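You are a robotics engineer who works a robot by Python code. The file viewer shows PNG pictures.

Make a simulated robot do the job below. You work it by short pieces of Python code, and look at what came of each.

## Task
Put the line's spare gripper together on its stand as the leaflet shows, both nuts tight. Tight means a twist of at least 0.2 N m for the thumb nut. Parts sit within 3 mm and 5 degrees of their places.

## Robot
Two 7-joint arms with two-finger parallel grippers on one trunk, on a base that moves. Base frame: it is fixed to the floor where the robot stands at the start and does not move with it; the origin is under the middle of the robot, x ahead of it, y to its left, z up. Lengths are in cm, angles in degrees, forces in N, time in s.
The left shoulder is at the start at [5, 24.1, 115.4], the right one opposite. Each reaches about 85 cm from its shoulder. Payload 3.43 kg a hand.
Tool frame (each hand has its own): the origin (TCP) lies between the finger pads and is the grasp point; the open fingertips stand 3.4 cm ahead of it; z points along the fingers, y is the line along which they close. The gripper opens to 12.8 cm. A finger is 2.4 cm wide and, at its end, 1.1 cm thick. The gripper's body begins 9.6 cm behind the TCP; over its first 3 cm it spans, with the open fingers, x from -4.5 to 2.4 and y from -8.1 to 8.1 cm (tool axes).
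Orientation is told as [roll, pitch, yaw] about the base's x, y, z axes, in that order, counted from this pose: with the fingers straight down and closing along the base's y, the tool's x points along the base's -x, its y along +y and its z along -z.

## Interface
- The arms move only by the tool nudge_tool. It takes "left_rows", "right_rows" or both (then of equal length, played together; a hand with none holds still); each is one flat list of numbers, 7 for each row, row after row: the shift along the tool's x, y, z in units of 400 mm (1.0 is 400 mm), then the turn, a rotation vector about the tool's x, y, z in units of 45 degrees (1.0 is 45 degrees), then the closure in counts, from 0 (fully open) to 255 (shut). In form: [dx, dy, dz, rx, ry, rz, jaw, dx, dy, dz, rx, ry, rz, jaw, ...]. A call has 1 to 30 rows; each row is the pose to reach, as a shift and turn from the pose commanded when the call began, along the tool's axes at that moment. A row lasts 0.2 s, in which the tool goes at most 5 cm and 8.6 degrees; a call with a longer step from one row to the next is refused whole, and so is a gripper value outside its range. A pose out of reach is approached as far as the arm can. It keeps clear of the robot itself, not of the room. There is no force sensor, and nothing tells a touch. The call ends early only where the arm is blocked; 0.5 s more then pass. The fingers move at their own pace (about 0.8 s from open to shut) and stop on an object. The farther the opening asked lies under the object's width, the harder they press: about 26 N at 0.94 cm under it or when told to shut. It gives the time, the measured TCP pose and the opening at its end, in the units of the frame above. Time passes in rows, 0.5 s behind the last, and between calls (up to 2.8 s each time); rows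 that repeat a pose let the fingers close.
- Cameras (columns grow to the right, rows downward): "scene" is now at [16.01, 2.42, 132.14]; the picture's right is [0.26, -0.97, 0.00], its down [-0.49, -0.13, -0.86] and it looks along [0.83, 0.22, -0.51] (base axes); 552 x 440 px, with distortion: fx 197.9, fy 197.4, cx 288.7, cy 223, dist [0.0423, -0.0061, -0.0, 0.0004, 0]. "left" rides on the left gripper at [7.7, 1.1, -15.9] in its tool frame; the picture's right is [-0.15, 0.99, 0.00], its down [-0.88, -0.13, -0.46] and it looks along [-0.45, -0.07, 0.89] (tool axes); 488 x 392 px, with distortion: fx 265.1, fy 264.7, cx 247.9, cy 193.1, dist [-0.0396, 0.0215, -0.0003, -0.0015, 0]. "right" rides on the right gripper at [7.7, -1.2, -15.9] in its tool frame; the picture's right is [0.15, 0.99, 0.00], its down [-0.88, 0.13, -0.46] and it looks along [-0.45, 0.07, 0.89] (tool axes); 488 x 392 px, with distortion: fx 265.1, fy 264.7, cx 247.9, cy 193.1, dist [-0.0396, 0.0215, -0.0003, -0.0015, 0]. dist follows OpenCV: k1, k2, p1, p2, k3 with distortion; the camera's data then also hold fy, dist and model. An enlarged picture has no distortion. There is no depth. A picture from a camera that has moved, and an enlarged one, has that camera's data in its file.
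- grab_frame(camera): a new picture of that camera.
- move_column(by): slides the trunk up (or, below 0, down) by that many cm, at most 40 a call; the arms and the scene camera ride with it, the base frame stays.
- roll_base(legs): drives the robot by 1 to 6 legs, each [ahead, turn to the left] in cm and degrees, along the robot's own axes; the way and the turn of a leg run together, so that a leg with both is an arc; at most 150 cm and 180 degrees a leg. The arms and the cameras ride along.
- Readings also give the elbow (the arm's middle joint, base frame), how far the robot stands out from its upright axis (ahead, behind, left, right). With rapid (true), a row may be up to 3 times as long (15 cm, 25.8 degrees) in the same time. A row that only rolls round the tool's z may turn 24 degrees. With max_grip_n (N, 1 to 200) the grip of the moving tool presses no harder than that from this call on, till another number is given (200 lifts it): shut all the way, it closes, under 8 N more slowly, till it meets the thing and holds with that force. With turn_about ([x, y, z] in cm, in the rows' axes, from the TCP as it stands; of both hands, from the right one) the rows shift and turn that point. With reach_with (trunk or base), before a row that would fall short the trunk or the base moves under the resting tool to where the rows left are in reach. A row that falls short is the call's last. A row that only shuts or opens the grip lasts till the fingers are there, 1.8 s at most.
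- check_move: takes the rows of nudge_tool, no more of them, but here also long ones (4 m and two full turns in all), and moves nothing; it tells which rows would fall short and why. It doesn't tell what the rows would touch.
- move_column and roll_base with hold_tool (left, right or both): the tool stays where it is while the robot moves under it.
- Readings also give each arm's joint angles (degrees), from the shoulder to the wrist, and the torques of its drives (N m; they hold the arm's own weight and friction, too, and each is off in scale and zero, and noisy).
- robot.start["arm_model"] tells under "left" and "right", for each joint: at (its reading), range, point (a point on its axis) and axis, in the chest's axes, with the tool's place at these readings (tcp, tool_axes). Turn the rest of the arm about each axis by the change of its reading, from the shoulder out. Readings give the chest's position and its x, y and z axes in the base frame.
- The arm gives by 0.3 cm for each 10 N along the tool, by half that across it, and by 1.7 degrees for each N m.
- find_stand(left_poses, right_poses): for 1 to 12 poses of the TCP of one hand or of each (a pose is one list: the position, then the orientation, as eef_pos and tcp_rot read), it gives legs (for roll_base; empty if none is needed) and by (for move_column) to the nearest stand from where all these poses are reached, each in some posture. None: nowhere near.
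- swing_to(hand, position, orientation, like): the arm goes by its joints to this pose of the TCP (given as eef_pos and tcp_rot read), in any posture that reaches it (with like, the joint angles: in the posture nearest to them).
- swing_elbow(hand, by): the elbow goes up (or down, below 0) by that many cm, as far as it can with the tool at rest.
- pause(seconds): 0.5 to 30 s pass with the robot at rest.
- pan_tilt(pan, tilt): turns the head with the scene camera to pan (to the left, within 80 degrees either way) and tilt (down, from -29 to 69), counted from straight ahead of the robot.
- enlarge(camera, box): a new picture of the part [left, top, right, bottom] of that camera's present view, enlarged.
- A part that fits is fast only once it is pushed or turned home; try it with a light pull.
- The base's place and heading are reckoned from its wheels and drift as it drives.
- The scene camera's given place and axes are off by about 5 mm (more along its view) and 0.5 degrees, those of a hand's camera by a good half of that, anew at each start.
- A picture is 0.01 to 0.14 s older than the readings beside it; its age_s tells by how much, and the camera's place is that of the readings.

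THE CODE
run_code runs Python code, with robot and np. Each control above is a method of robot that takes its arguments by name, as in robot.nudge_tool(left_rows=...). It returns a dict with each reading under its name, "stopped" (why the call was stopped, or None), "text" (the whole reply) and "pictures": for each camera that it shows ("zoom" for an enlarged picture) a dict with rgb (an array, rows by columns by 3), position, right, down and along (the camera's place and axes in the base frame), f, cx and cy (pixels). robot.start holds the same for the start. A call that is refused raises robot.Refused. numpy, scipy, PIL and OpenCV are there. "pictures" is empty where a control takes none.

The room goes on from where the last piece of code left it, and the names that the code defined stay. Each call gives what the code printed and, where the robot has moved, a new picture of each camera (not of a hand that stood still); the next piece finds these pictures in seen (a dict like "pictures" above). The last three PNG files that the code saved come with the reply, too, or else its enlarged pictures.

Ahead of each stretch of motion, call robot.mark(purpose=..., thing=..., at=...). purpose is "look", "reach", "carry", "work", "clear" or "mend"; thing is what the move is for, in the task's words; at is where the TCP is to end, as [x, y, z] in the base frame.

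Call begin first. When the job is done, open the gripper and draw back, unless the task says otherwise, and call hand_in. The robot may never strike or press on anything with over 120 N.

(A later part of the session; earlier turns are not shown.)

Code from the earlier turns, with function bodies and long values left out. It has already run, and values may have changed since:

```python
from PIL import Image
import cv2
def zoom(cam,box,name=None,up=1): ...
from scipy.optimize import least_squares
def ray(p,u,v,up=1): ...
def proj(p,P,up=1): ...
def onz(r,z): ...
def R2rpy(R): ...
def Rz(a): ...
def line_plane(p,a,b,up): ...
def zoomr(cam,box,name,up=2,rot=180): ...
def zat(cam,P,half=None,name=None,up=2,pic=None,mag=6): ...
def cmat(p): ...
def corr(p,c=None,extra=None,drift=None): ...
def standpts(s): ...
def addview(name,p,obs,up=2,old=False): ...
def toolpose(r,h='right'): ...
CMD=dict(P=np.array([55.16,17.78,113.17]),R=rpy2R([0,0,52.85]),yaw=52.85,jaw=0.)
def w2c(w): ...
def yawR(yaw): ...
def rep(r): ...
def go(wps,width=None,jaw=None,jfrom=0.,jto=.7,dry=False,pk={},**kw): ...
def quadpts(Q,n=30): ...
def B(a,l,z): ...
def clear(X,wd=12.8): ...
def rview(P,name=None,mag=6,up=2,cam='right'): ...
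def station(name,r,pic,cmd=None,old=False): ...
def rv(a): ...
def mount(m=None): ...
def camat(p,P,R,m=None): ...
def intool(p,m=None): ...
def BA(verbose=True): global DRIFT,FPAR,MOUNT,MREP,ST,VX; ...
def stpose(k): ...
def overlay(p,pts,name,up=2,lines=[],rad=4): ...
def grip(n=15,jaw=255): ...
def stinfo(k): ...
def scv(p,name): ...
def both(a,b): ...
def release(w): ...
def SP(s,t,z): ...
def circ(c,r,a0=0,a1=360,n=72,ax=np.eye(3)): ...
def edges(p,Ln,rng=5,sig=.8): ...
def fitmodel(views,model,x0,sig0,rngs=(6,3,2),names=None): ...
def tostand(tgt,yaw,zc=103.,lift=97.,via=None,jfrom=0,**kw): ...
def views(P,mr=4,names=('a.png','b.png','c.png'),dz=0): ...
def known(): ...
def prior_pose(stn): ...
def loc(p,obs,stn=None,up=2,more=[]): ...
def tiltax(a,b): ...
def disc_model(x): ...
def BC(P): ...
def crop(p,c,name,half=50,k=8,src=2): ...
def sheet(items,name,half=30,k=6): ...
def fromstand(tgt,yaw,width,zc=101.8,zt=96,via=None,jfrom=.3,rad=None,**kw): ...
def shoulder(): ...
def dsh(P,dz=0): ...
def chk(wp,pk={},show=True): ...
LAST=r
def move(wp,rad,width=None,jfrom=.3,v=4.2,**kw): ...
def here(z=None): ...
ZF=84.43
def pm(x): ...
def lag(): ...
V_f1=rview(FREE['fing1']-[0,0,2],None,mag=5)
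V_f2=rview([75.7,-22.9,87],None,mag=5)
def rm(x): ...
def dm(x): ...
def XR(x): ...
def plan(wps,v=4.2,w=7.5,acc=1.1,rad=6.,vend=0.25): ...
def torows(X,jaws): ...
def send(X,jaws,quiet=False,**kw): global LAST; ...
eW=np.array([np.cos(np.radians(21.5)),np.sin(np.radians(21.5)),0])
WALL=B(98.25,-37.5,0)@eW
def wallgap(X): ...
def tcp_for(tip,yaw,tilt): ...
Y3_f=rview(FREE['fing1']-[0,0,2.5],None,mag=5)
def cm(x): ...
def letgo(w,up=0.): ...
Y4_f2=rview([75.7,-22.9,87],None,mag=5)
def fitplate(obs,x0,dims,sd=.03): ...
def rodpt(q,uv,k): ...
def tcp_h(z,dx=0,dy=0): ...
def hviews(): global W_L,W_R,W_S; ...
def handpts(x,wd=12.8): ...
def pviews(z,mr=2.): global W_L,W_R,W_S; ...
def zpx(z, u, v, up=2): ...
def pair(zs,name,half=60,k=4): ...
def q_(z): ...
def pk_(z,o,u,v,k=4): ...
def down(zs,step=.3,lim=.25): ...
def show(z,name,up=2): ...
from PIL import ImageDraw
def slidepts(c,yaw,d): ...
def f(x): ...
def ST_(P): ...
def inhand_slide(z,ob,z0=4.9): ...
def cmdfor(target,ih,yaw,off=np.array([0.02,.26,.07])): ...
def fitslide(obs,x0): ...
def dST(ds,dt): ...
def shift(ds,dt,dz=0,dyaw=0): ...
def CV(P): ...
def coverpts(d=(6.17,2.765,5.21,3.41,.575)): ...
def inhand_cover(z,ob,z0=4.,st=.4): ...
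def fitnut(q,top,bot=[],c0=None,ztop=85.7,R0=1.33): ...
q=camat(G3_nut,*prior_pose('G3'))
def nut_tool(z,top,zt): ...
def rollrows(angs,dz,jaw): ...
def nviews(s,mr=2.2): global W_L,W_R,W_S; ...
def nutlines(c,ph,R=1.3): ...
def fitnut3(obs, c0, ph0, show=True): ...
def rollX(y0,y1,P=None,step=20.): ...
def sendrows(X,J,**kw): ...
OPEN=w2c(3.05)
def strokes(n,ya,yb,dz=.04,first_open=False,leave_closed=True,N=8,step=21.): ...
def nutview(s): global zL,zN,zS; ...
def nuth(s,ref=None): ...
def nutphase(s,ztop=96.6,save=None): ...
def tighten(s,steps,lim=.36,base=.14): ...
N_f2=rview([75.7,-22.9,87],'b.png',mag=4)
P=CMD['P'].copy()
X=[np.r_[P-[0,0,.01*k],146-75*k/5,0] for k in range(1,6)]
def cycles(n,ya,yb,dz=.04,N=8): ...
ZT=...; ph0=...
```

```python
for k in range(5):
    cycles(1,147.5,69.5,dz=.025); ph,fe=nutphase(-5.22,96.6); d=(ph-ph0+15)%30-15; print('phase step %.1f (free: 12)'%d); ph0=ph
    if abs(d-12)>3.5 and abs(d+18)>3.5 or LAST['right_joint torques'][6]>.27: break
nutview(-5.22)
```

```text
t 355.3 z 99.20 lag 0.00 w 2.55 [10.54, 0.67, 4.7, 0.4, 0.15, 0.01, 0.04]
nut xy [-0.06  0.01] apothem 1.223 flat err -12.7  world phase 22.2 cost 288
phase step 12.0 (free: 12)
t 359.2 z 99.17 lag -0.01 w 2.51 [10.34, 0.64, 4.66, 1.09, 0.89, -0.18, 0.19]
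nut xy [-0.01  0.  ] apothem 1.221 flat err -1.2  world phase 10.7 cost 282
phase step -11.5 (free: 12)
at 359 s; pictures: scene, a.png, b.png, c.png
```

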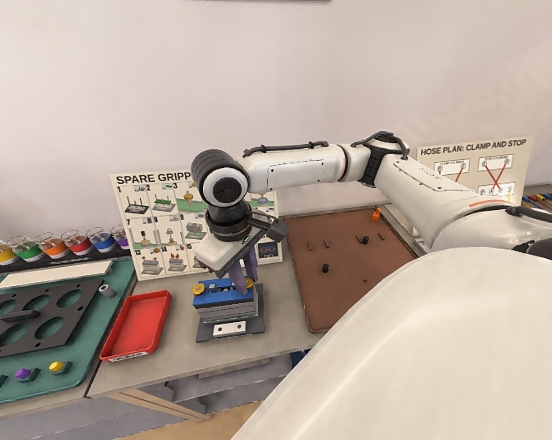

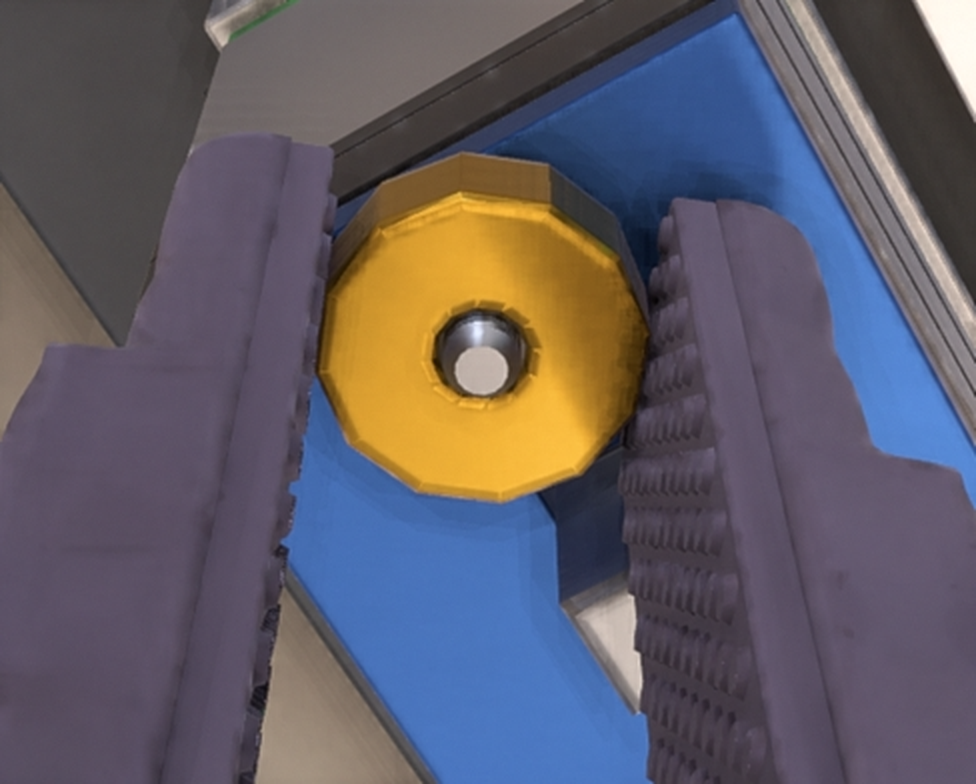

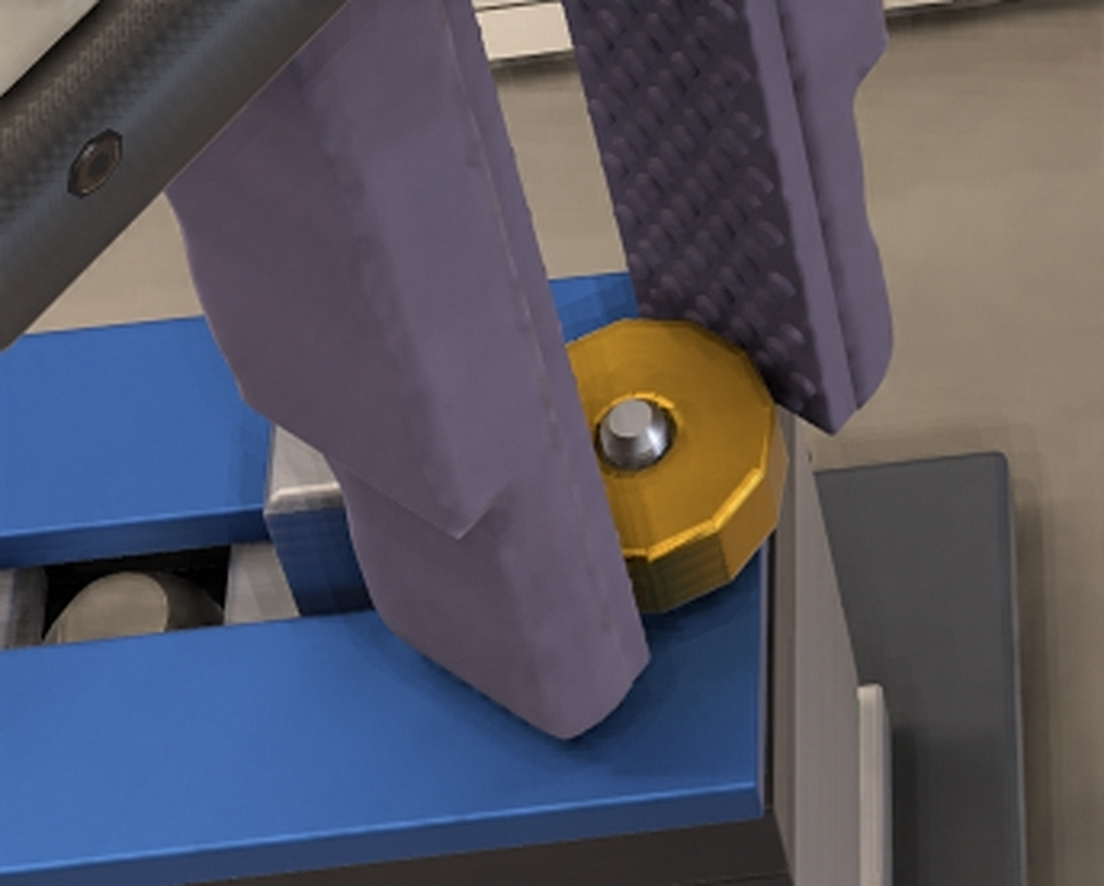

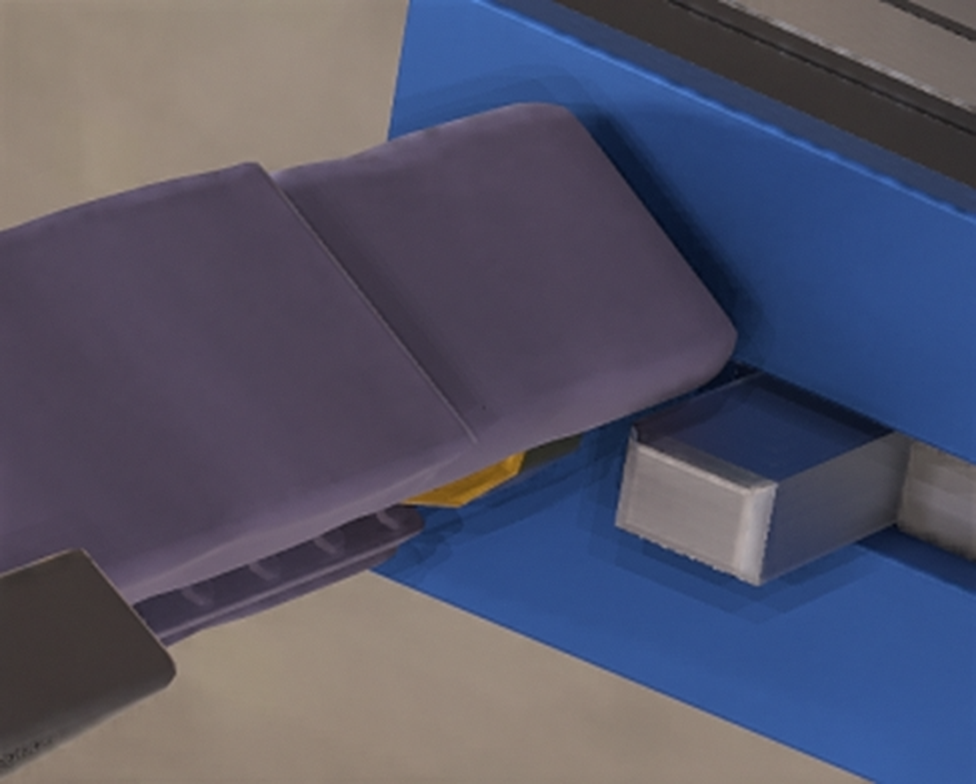

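```python
def regrip(ya):
    P=CMD['P'].copy(); y0=CMD['yaw']
    X=[np.r_[P,y0,0]]+rollX(y0,ya,P,21)+[np.r_[P,ya,0]]*2; J=[OPEN]*(len(X)-1)+[255]
    sendrows(X,J,max_grip_n=26); print('regrip J7',LAST['right_joint torques'][6],'w',LAST['right_gripper_width'])
def turn(d,s,step=7.5):
    y0=CMD['yaw']; n=max(1,int(np.ceil(d/step))); sendrows([np.r_[CMD['P'],y0-d*(k+1)/n,0] for k in range(n)],[255]*n)
    t=LAST['right_joint torques'][6]; yerr=(LAST['right_tcp_rot'][2]-CMD['yaw']+180)%360-180
    print('yaw %.1f J7 %.2f yaw lag %.2f'%(CMD['yaw'],t,yerr),end=' | '); ph,fe=nutphase(s); return t,ph
regrip(130.7)
for k in range(4):
    t,ph=turn(15,-5.22)
    if t>.27: break
nutview(-5.22)
```

```text
regrip J7 0.12 w 2.43
yaw 115.7 J7 0.16 yaw lag -0.10 | nut xy [-0.02 -0.01] apothem 1.251 flat err 0.1  world phase 25.6 cost 242
yaw 100.7 J7 0.17 yaw lag -0.10 | nut xy [-0.07 -0.01] apothem 1.209 flat err -0.2  world phase 10.9 cost 262
yaw 85.7 J7 0.17 yaw lag -0.10 | nut xy [-0.04  0.01] apothem 1.229 flat err 1.0  world phase 24.7 cost 349
yaw 70.7 J7 0.24 yaw lag -0.10 | nut xy [-0.05  0.  ] apothem 1.224 flat err 0.5  world phase 10.2 cost 295
at 365 s; pictures: scene, a.png, b.png, c.png
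```

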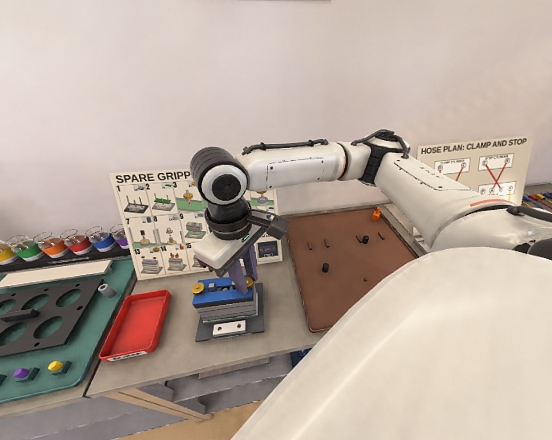

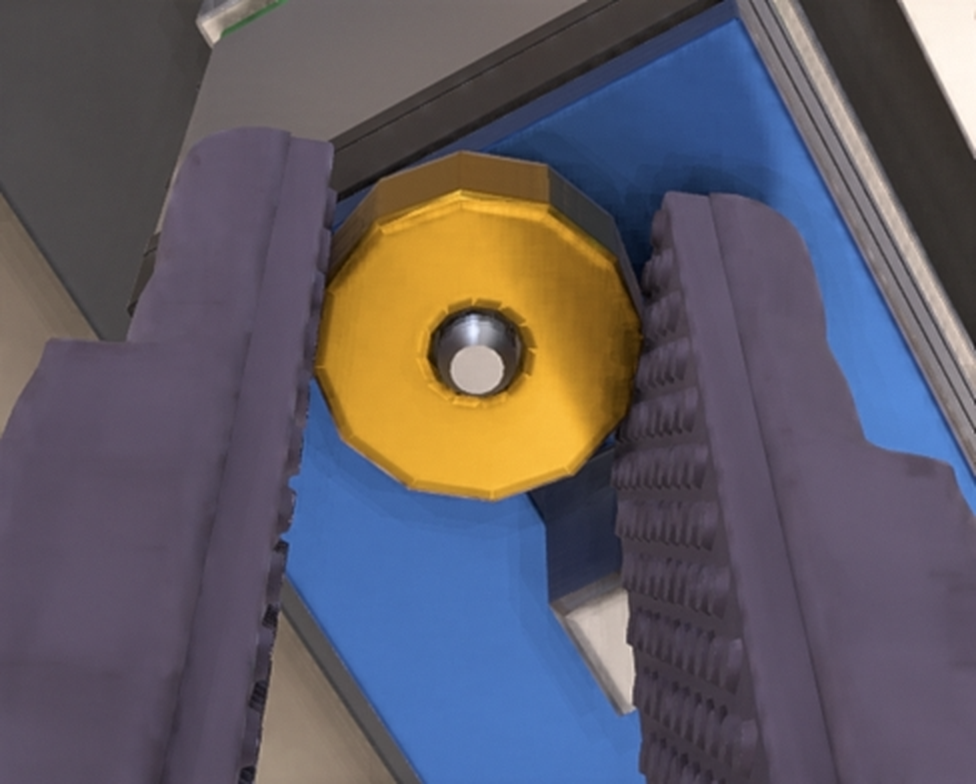

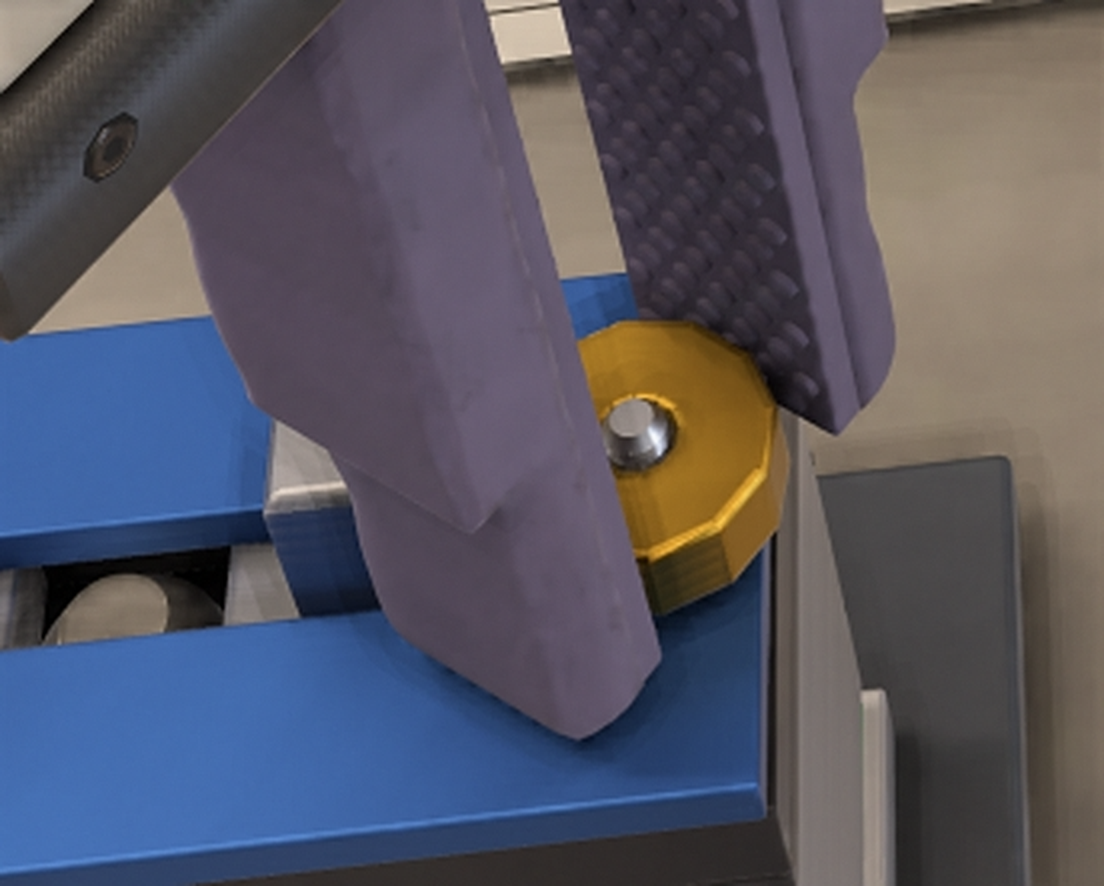

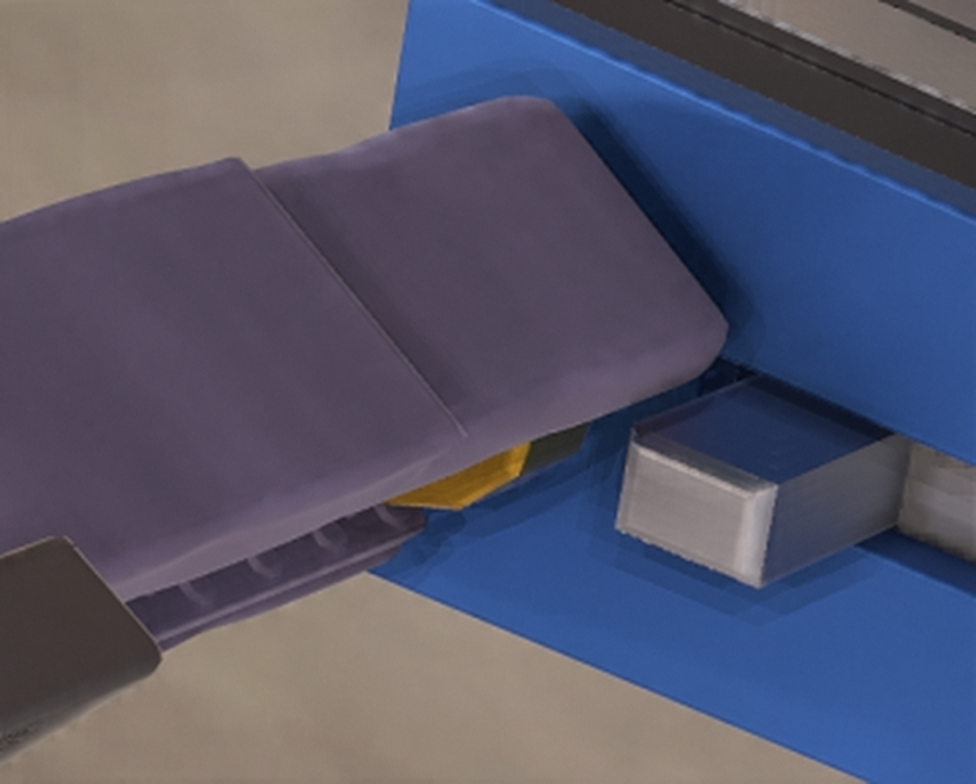

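```python
regrip(130.4)
d=12
for k in range(7):
    if CMD['yaw']-d<69: break
    t,ph=turn(d,-5.22,step=5)
    if t>=.5: break
    d=12 if t<.3 else 7
nutview(-5.22)
```

```text
regrip J7 0.22 w 2.43
yaw 118.4 J7 0.23 yaw lag 0.20 | nut xy [-0.05 -0.01] apothem 1.203 flat err -0.2  world phase 28.6 cost 308
yaw 106.4 J7 0.36 yaw lag 0.00 | nut xy [ 0.01 -0.02] apothem 1.248 flat err -0.1  world phase 16.5 cost 230
yaw 99.4 J7 0.40 yaw lag 0.30 | nut xy [-0.05 -0.01] apothem 1.208 flat err -1.5  world phase 10.9 cost 289
yaw 92.4 J7 0.48 yaw lag 0.40 | nut xy [-0.05 -0.01] apothem 1.209 flat err -2.1  world phase 4.5 cost 276
yaw 85.4 J7 0.55 yaw lag 0.70 | nut xy [-0.05 -0.  ] apothem 1.211 flat err -4.0  world phase 29.4 cost 302
at 371 s; pictures: scene, right, a.png, b.png, c.png
```

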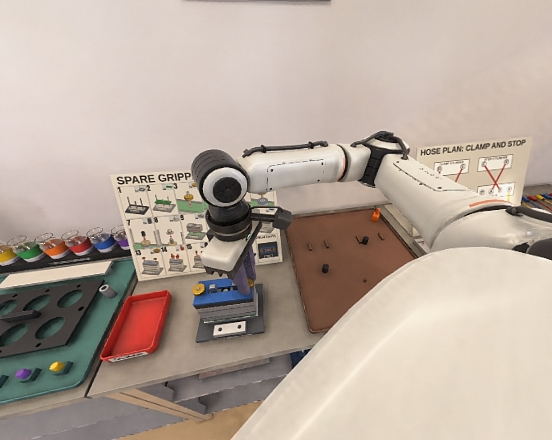

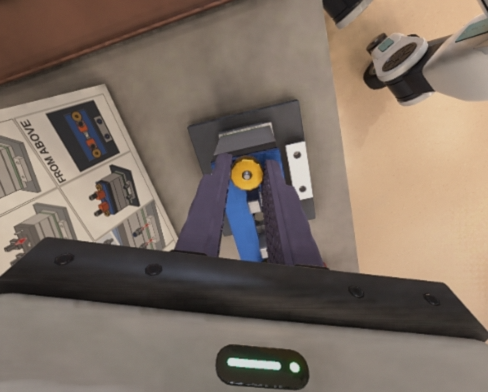

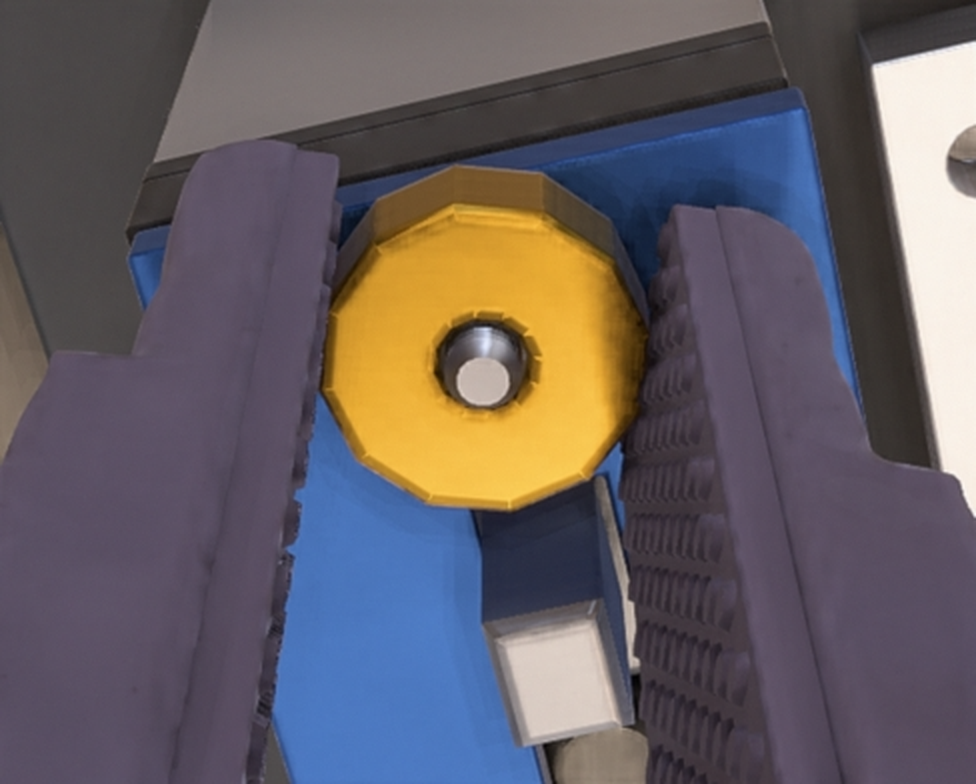

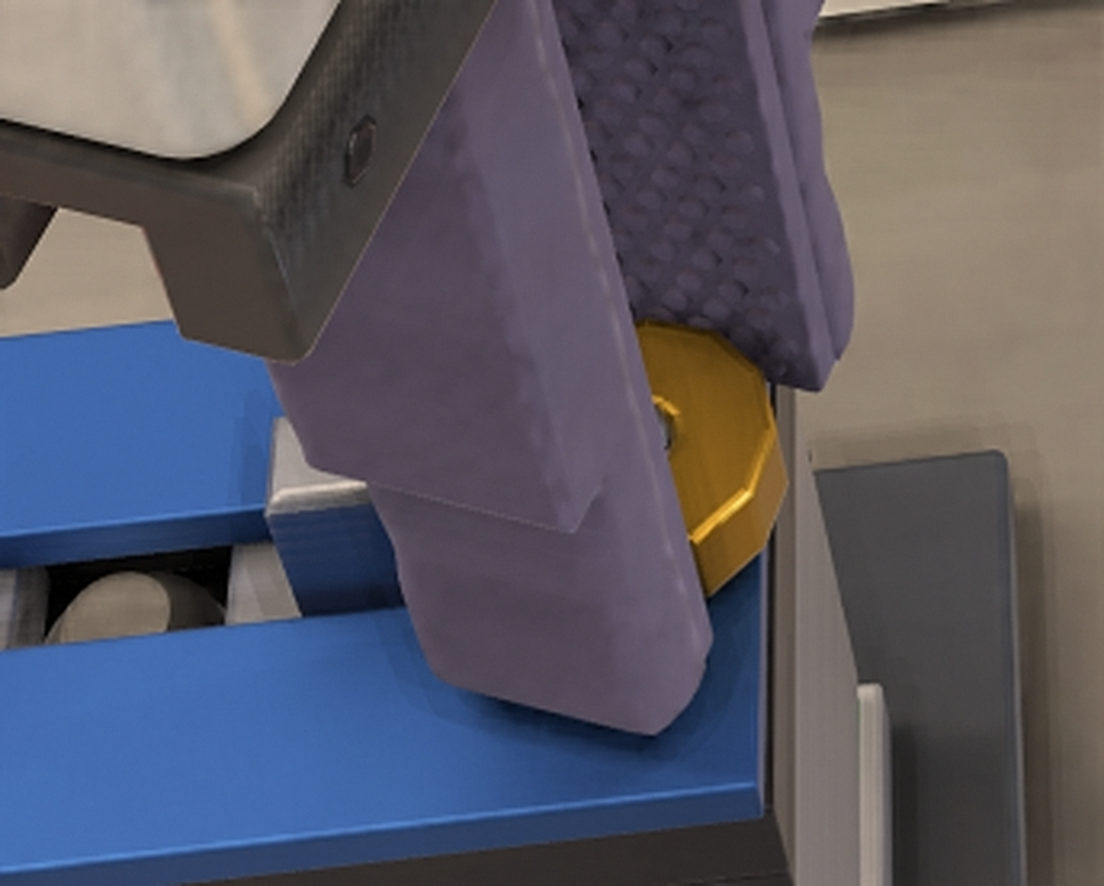

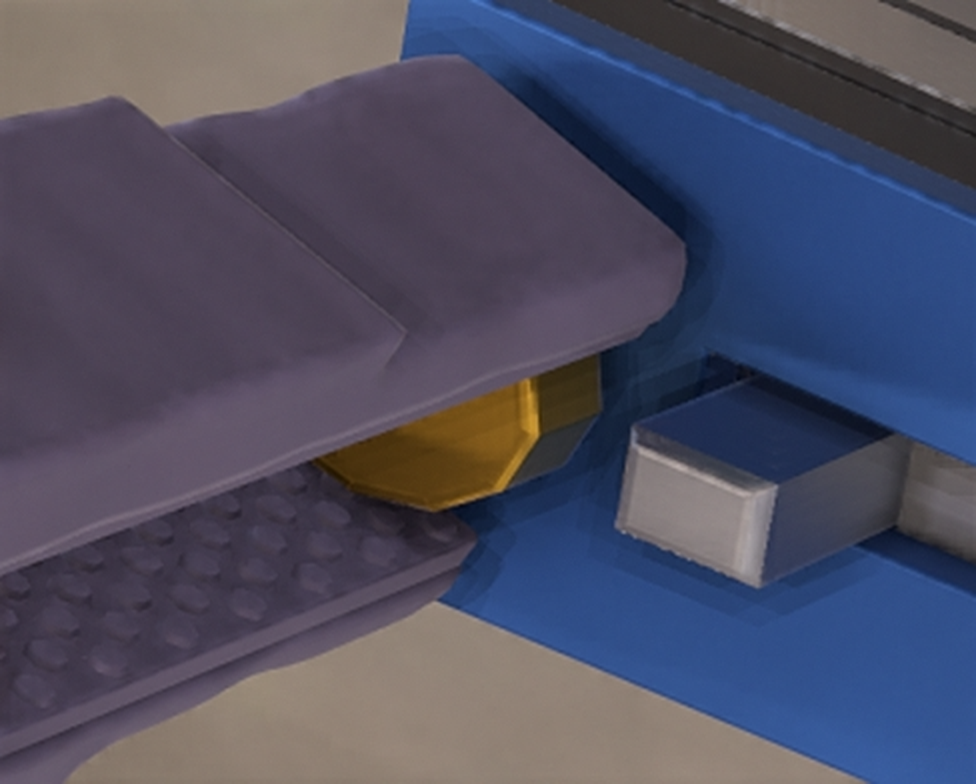

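```python
names=['V_f1','Y3_f','G_f1','V_f2','Y4_f2','N3_f2']
S=Image.new('RGB',(488*3,392*2))
for i,n in enumerate(names):
    im=Image.fromarray(globals()[n]['rgb']).resize((488,392)); ImageDraw.Draw(im).text((5,5),n,fill=(255,255,0)); S.paste(im,(488*(i%3),392*(i//3)))
S.save('a.png')
LF1=zoom('right',[45,110,135,182],'b.png',2); LF2=zoom('right',[70,165,160,237],'c.png',2)
```

```text
at 371 s; pictures: a.png, b.png, c.png
```

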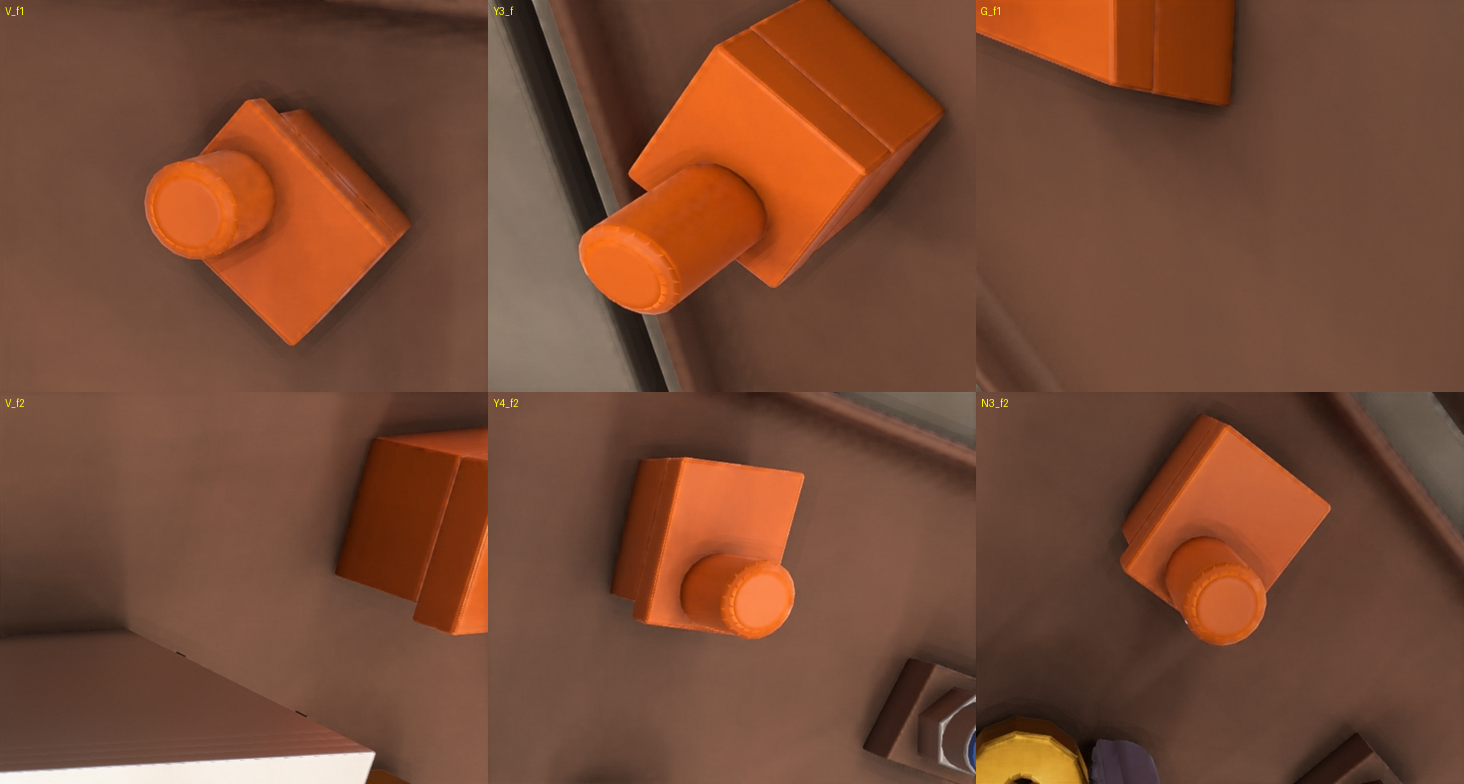

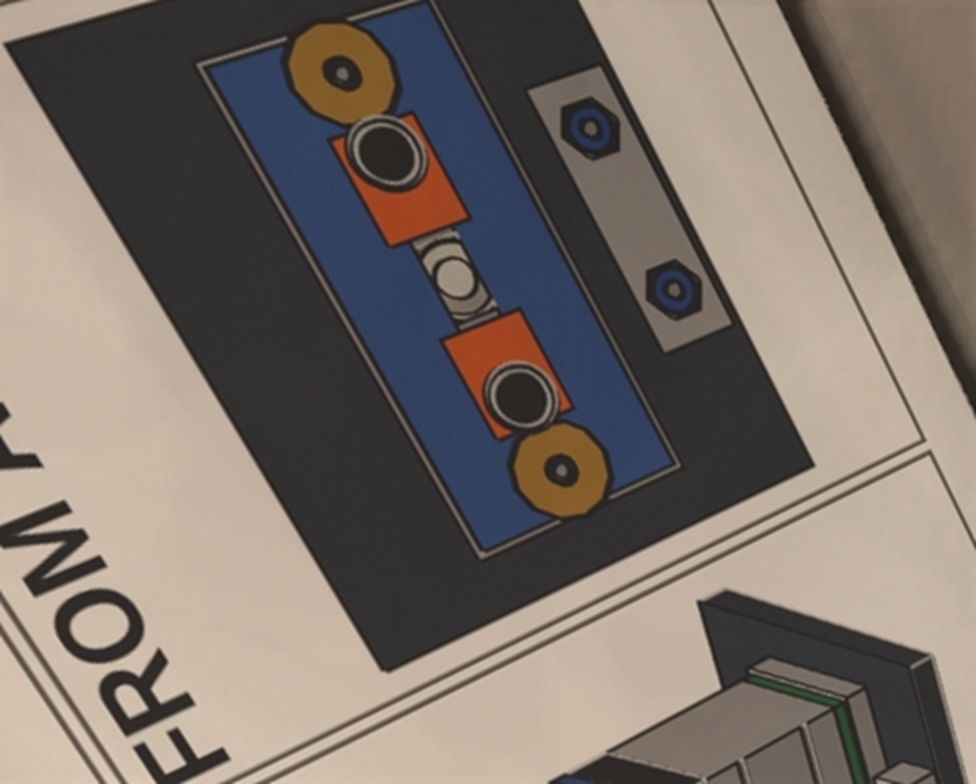

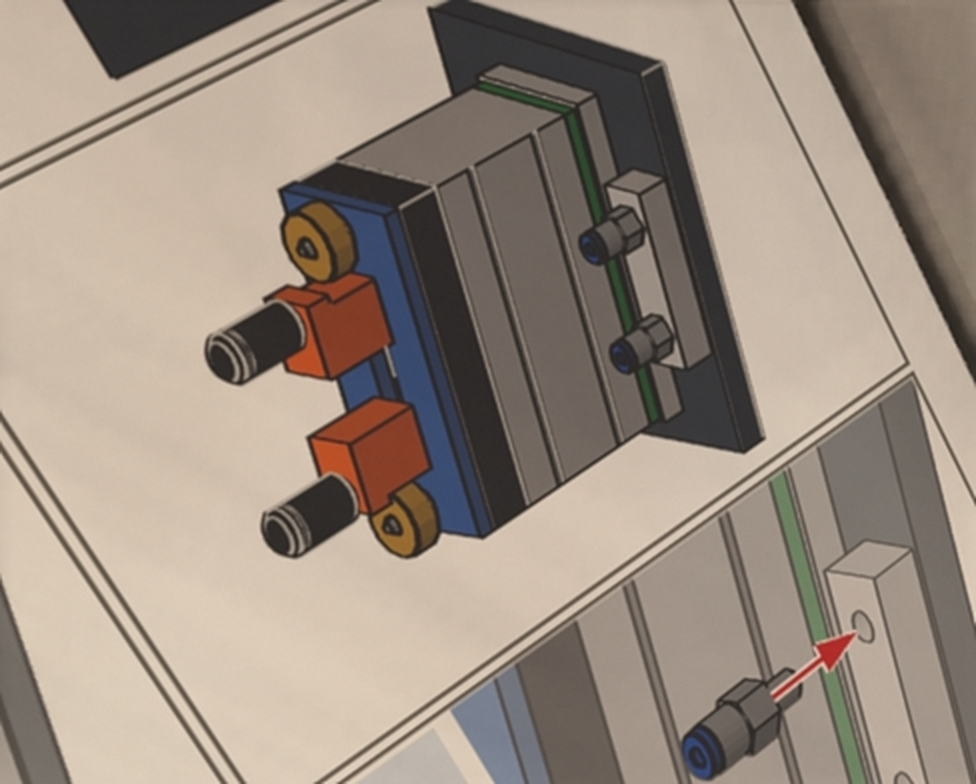

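```python
H,_=cv2.findHomography(np.array([(196,64),(681,466),(483,559),(343,74),(562,470),(591,128),(675,290)],float),np.array([(-6.39,2.96),(6.39,-2.96),(6.39,2.96),(-5.22,0),(5.22,0),(-2.2,-5.11),(2.2,-5.11)],float))
def hp(u,v): p=H@[u,v,1]; return np.round(p[:2]/p[2],2)
print([hp(*p) for p in [(330,141),(413,112),(470,218),(390,247),(442,340),(521,310),(575,408),(498,439),(388,153),(521,397),(343,74),(562,470)]])
def fingpts(c,yaw,d):
    Lb,W,Hb,ov,Ht,xp,Hp=d; A=Rz(yaw); o={}
    for k,t in (('P',1),('M',-1)):
        y=t*W/2
        for nm,v in {'bi':(-Lb/2,y,0),'bo':(Lb/2,y,0),'mi':(-Lb/2,y,Hb),'mo':(Lb/2,y,Hb),'so':(Lb/2+ov,y,Hb),'ti':(-Lb/2,y,Ht),'to':(Lb/2+ov,y,Ht)}.items(): o[nm+k]=c+A@np.array(v)
    o['peg']=c+A@np.array([xp,0,Hp]); return o
def u2(p): return (2*p[0]+.5,2*p[1]+.5)
for nm,z,uvs in [('V_f1',V_f1,[u2((250,99)),u2((385,249)),u2((292,346))]),('N_f2',N_f2,[(325,362),(510,91),(704,244)])]:
    print(nm,[np.round(onz(ray(corr(z),u,v,2),86.9),2)[:2] for u,v in uvs])
```

```text
[array([-3.93,  1.08]), array([-3.93, -1.09]), array([-1.23, -1.08]), array([-1.26,  1.08]), array([1.18, 1.08]), array([ 1.23, -1.1 ]), array([ 3.93, -1.12]), array([3.87, 1.08]), array([-3.25, -0.03]), array([3.16, 0.01]), array([-5.22, -0.01]), array([ 5.21, -0.  ])]
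V_f1 [array([100.14, -15.56]), array([ 97.65, -14.56]), array([ 98.38, -12.59])]
N_f2 [array([ 76.51, -21.7 ]), array([ 77.97, -23.92]), array([ 76.15, -25.08])]
at 371 s; pictures: none, as the robot has not moved
```

```python
U=lambda d:{k:u2(v) for k,v in d.items()}
obsF=[(1,V_f1,U({'toM':(250,99),'tiM':(385,249),'tiP':(292,346),'biM':(411,226),'boM':(302,110),'peg':(187,208)})),
 (1,Y3_f,U({'toM':(229,47),'tiM':(378,175),'tiP':(286,288),'toP':(140,176),'miM':(403,152),'soM':(264,28),'biM':(457,112),'peg':(133,271)})),
 (2,N_f2,{'tiM':(510,91),'tiP':(704,244),'toM':(325,362),'soM':(316,343),'biM':(468,72),'boM':(321,288),'peg':(505,420)}),
 (2,Y4_f2,U({'tiM':(197,66),'tiP':(317,82),'toM':(158,233),'biM':(154,69),'boM':(123,202),'soM':(145,228),'peg':(275,208)})),
 (2,V_f2,U({'biM':(375,46),'boM':(335,182),'moM':(416,210),'soM':(413,228),'miM':(459,65)}))]
def f(x):
    o=[]
    for i,(s,z,ob) in enumerate(obsF):
        e=x[13+3*i:16+3*i]; c=np.r_[x[3*(s-1):3*(s-1)+2],ZF]+e; K=fingpts(c,x[3*(s-1)+2],x[6:13])
        o.append((proj(corr(z),np.array([K[k] for k in ob]),2)-np.array(list(ob.values()))).ravel()/3); o.append(e/.08)
    return np.concatenate(o)
r=least_squares(f,np.r_[99,-14,-22,76.5,-23.5,123,2.35,2.18,1.8,.35,2.6,.8,5.05,np.zeros(15)],loss='soft_l1'); print(r.x[:13],r.x[13:].reshape(5,3),np.abs(r.fun).mean())
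FG1=r.x[:3].copy(); FG2=r.x[3:6].copy(); FGD=r.x[6:13].copy()
print(BC(np.r_[FG1[:2],0]),BC(np.r_[FG2[:2],0]))
print(WALL,eW)
```

```text
[ 99.56 -14.52 -97.25  76.46 -23.41 122.44   2.34   2.08   1.82   0.3    2.72   0.1    5.8 ] [[ 0.35 -0.45 -0.1 ]
 [-0.35  0.45 -0.13]
 [ 0.01 -0.06  0.01]
 [-0.05  0.08  0.04]
 [ 0.04 -0.01 -0.01]] 9.594477897140024
[ 89.41 -46.14   0.  ] [ 64.67 -47.02   0.  ]
96.52076074421744 [0.93 0.37 0.  ]
at 371 s; pictures: none, as the robot has not moved
```

```python
print([np.round(onz(ray(corr(Y3_f),*u2(p),2),87.1),2)[:2] for p in [(229,47),(378,175),(286,288),(140,176)]])
obsF[1]=(1,Y3_f,U({'tiM':(229,47),'tiP':(378,175),'toP':(286,288),'toM':(140,176),'miP':(403,152),'miM':(264,28),'biP':(457,112),'peg':(133,271)}))
r=least_squares(f,np.r_[99,-14,-22,76.5,-23.5,123,2.35,2.18,1.8,.35,2.6,.8,5.05,np.zeros(15)],loss='soft_l1'); print(r.x[:13],r.x[13:].reshape(5,3),np.abs(r.fun).mean())
FG1=r.x[:3].copy(); FG2=r.x[3:6].copy(); FGD=r.x[6:13].copy()
print(BC(np.r_[FG1[:2],0]),BC(np.r_[FG2[:2],0]))
```

```text
[array([ 97.53, -14.75]), array([ 98.27, -12.75]), array([100.71, -13.64]), array([100.  , -15.66])]
[ 99.05 -14.11 -20.61  76.44 -23.43 122.64   2.36   2.12   1.83   0.29   2.67   0.79   5.08] [[ 0.05  0.06  0.03]
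 [-0.05 -0.06 -0.02]
 [ 0.01 -0.06 -0.04]
 [-0.05  0.08  0.03]
 [ 0.04 -0.   -0.03]] 0.6064287929939757
[ 89.06 -45.59   0.  ] [ 64.65 -47.04   0.  ]
at 371 s; pictures: none, as the robot has not moved
```

```python
for z in (84.43,85.4):
    print(z,'back rim',[BC(onz(ray(corr(Y3_f),*p),z)).round(1) for p in [(70,0),(200,392)]],'right foot',[BC(onz(ray(corr(V_f1),*p),z)).round(1) for p in [(300,5),(488,30)]],
      'right rim at f2',[BC(onz(ray(corr(N_f2),*p,2),z)).round(1) for p in [(700,30),(970,390)]])
y1=FG1[2]; g1=np.r_[FG1[:2]-[-.08,.2],ZF+.75+3.4]
tp=np.array([(a,b,3.4) for a in (-1.2,1.2) for b in (-2.75,2.75)])@yawR(y1).T+np.r_[FG1[:2],88.6]; print([BC(p).round(1) for p in tp])
y2=FG2[2]-180; tp=np.array([(a,b,3.4) for a in (-1.2,1.2) for b in (-2.75,2.75)])@yawR(y2).T+np.r_[FG2[:2],88.6]; print([BC(p).round(1) for p in tp])
p0=CMD['P']
wp=[(np.r_[p0[:2],103.2],CMD['yaw']),(np.r_[g1[:2]-[1,0],99.],y1),(g1,y1)]
X,j=go(wp,dry=True,pk=dict(rad=[2.2,4.5])); print(np.c_[X,dsh(X)].round(1)[-7:]); print('wall',[wallgap([x]) for x in X[-7:]],'leaf',clear(X,3.4))
hp_=np.array([BC(p) for x in X[-6:] for p in handpts(x,3.4)]); print('min left',hp_[:,1].min(), hp_[np.argsort(hp_[:,1])[:3]])
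HL=robot.grab_frame(camera='scene')['pictures']['scene']; HZ=zoom('scene',[340,150,460,260],'a.png',2)
```

```text
84.43 back rim [array([ 88.2, -49.5,  84.4]), array([ 94.8, -49.3,  84.4])] right foot [array([ 89.5, -48.6,  84.4]), array([ 86.6, -48.7,  84.4])] right rim at f2 [array([ 64.8, -49.8,  84.4]), array([ 60.2, -49.9,  84.4])]
85.4 back rim [array([ 87.9, -48.8,  85.4]), array([ 94.1, -48.6,  85.4])] right foot [array([ 89.3, -48.6,  85.4]), array([ 86.5, -48.7,  85.4])] right rim at f2 [array([ 65. , -49.7,  85.4]), array([ 60.6, -49.8,  85.4])]
[array([ 88.2, -48.5,  85.2]), array([ 91.7, -44.2,  85.2]), array([ 86.4, -46.9,  85.2]), array([ 89.9, -42.7,  85.2])]
[array([ 62.3, -48.9,  85.2]), array([ 67.6, -47.6,  85.2]), array([ 61.7, -46.5,  85.2]), array([ 67. , -45.2,  85.2])]
[[ 92.3  -9.4  99.6  -5.7   0.   47.6]
 [ 95.2 -11.8  99.3 -13.    0.   50.4]
 [ 97.8 -13.9  97.7 -19.4   0.   53.2]
 [ 98.6 -14.3  94.  -20.6   0.   54.2]
 [ 98.9 -14.3  91.1 -20.6   0.   54.8]
 [ 99.1 -14.3  89.3 -20.6   0.   55.2]
 [ 99.1 -14.3  88.6 -20.6   0.   55.4]]
wall [np.float64(8.1), np.float64(5.6), np.float64(3.4), np.float64(2.7), np.float64(2.4), np.float64(2.2), np.float64(2.2)] leaf 3.3
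min left -53.71693860506227 [[ 85.77 -53.72 101.18]
 [ 85.77 -53.72 104.58]
 [ 85.77 -53.72  98.18]]
at 371 s; pictures: a.png
```

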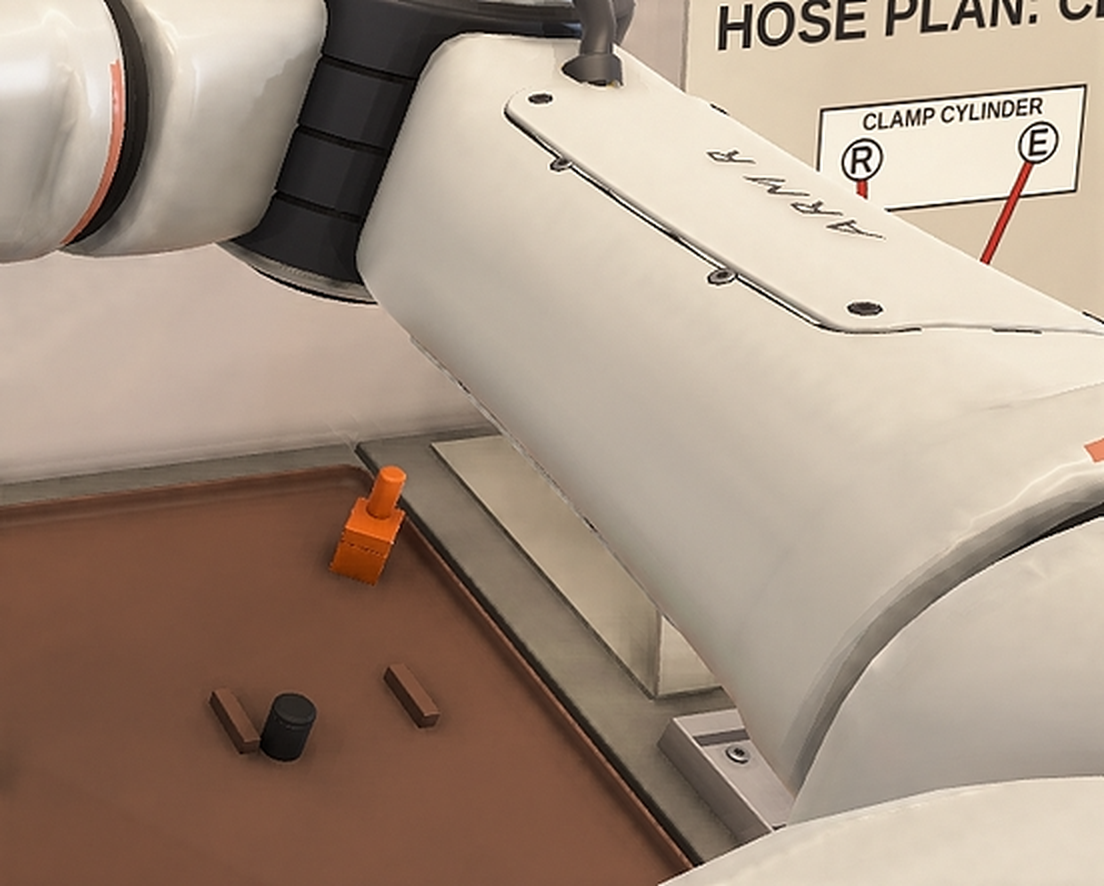

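```python
q=corr(HZ)
for p in [(655,697),(432,445),(722,690)]: print(BC(onz(ray(q,*p,2),84.2)).round(1))
# card's left edge: points on it, at left = that of its foot
L0=BC(onz(ray(q,655,697,2),84.2))[1]
for p in [(660,620),(686,90),(689,0)]:
    o,d=ray(q,*p,2); ob=BC(o); db=BC(o+d)-ob; t=(L0-ob[1])/db[1]; print((ob+t*db).round(1))
```

```text
Traceback (most recent call last):
  File "code175", line 1, in <module>
    q=corr(HZ)
  File "code15", line 8, in corr
    c=CAL[p['cam']] if c is None else c
          ~^^^^^^^
KeyError: 'cam'
at 371 s; pictures: none, as the robot has not moved
```

```python
HZ['cam']='scene'; q=corr(HZ)
for p in [(655,697),(432,445),(722,690)]: print(BC(onz(ray(q,*p,2),84.2)).round(1))
L0=BC(onz(ray(q,655,697,2),84.2))[1]
for p in [(660,620),(686,90),(689,0)]:
    o,d=ray(q,*p,2); ob=BC(o); db=BC(o+d)-ob; t=(L0-ob[1])/db[1]; print((ob+t*db).round(1))
ov=[handpts(X[-1],3.4)]; overlay(corr(HL|{'cam':'scene'}),list(ov[0]),'a.png',up=2,rad=2)
```

```text
[ 78.7 -54.9  84.2]
[ 97.7 -54.   84.2]
[ 78.7 -58.1  84.2]
[ 80.5 -54.9  87.3]
[ 92.2 -54.9 106.7]
[ 94.1 -54.9 109.7]
at 371 s; pictures: a.png
```

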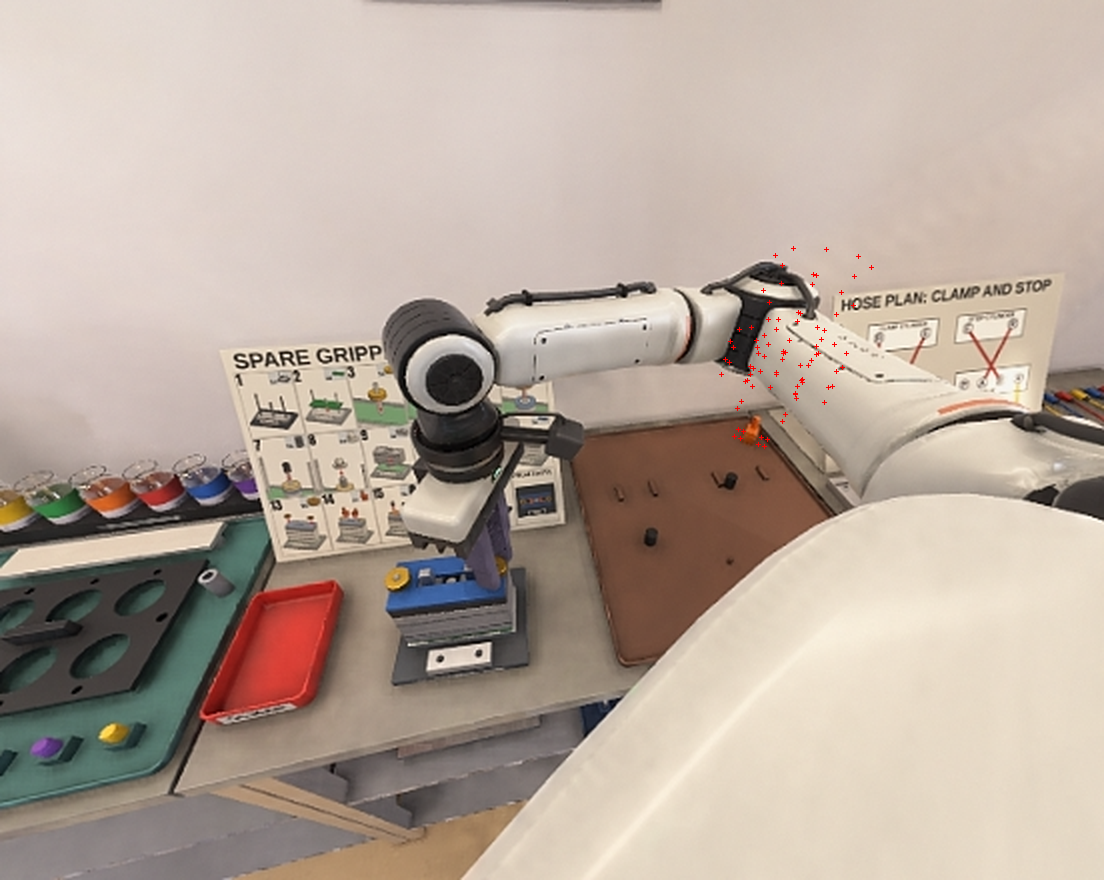

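```python
robot.mark(purpose='clear',thing='thumb nut',at=[56.51,21.01,102.5])
letgo(3.4)
TL=-6.
Rg=XR([0,0,0,y1,TL]); g1=np.r_[FG1[:2]-[-.08,.2],ZF+1.25+.7]-Rg[:,2]*2.7; print(g1)
robot.mark(purpose='reach',thing='orange finger',at=list(g1))
p0=CMD['P']
wp=[(np.r_[p0[:2],103.2],CMD['yaw'],0),(np.r_[g1[:2]-[1.2,-.5],99.],y1,TL),(g1,y1,TL)]
X,j=go(wp,dry=True,pk=dict(rad=[2.2,4.5])); print(np.c_[X,dsh(X)].round(1)[[0,1,2,3,4,-5,-4,-3,-2,-1]]); print('wall',[wallgap([x]) for x in X[-5:]],'leaf',clear(X,3.4))
hp_=np.array([BC(p) for x in X[-6:] for p in handpts(x,3.4)]); print('min left',hp_[np.argsort(hp_[:,1])[:1]])
move(wp,[2.2,4.5])
F_1=rview(np.r_[FG1[:2],87],'a.png',mag=3.5); station('F1',LAST,F_1,CMD); F_S=rview(np.r_[FG1[:2],93],'b.png',cam='scene',mag=6)
N_S=rview(SP(0,0,95),'c.png',cam='scene',mag=7); N_L=rview(SP(0,0,94.5),None,cam='left',mag=5)
```

```text
[ 98.87 -14.21  89.07]
[[ 56.5  21.   99.9  85.4   0.   33.8]
 [ 56.5  21.  101.7  85.3  -0.   33.9]
 [ 58.   19.7 103.   81.5  -0.2  33.5]
 [ 60.7  17.5 102.8  74.7  -0.6  32.7]
 [ 63.5  15.1 102.5  67.4  -1.   32.2]
 [ 97.2 -13.3  98.  -19.1  -5.9  52.5]
 [ 98.2 -13.9  94.4 -20.6  -6.   53.7]
 [ 98.6 -14.1  91.6 -20.6  -6.   54.4]
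 [ 98.8 -14.2  89.8 -20.6  -6.   54.8]
 [ 98.9 -14.2  89.1 -20.6  -6.   55.1]]
wall [np.float64(4.5), np.float64(3.6), np.float64(3.4), np.float64(3.2), np.float64(3.1)] leaf 4.6
min left [[ 84.77 -52.89  98.87]]
rows 21 leaflet 4.6 dmin 32.1 dmax 55.1 every row is in reach
t 376.6 cmd [ 98.87 -14.21  89.07] -20.61 meas-cmd [-0.05  0.12 -0.1 ] [0.22 0.02 0.03] w 3.35 
   q [62.8, 88.3, -79.2, 68.6, 90.5, -70.9, 54.4] tq [5.67, 5.63, 4.59, -0.3, -0.18, 0.09, 0.15] chest [22.41, 0.06, 121.31] elbow [70.77, -27.19, 120.23]
at 377 s; pictures: scene, right, a.png, b.png, c.png
```

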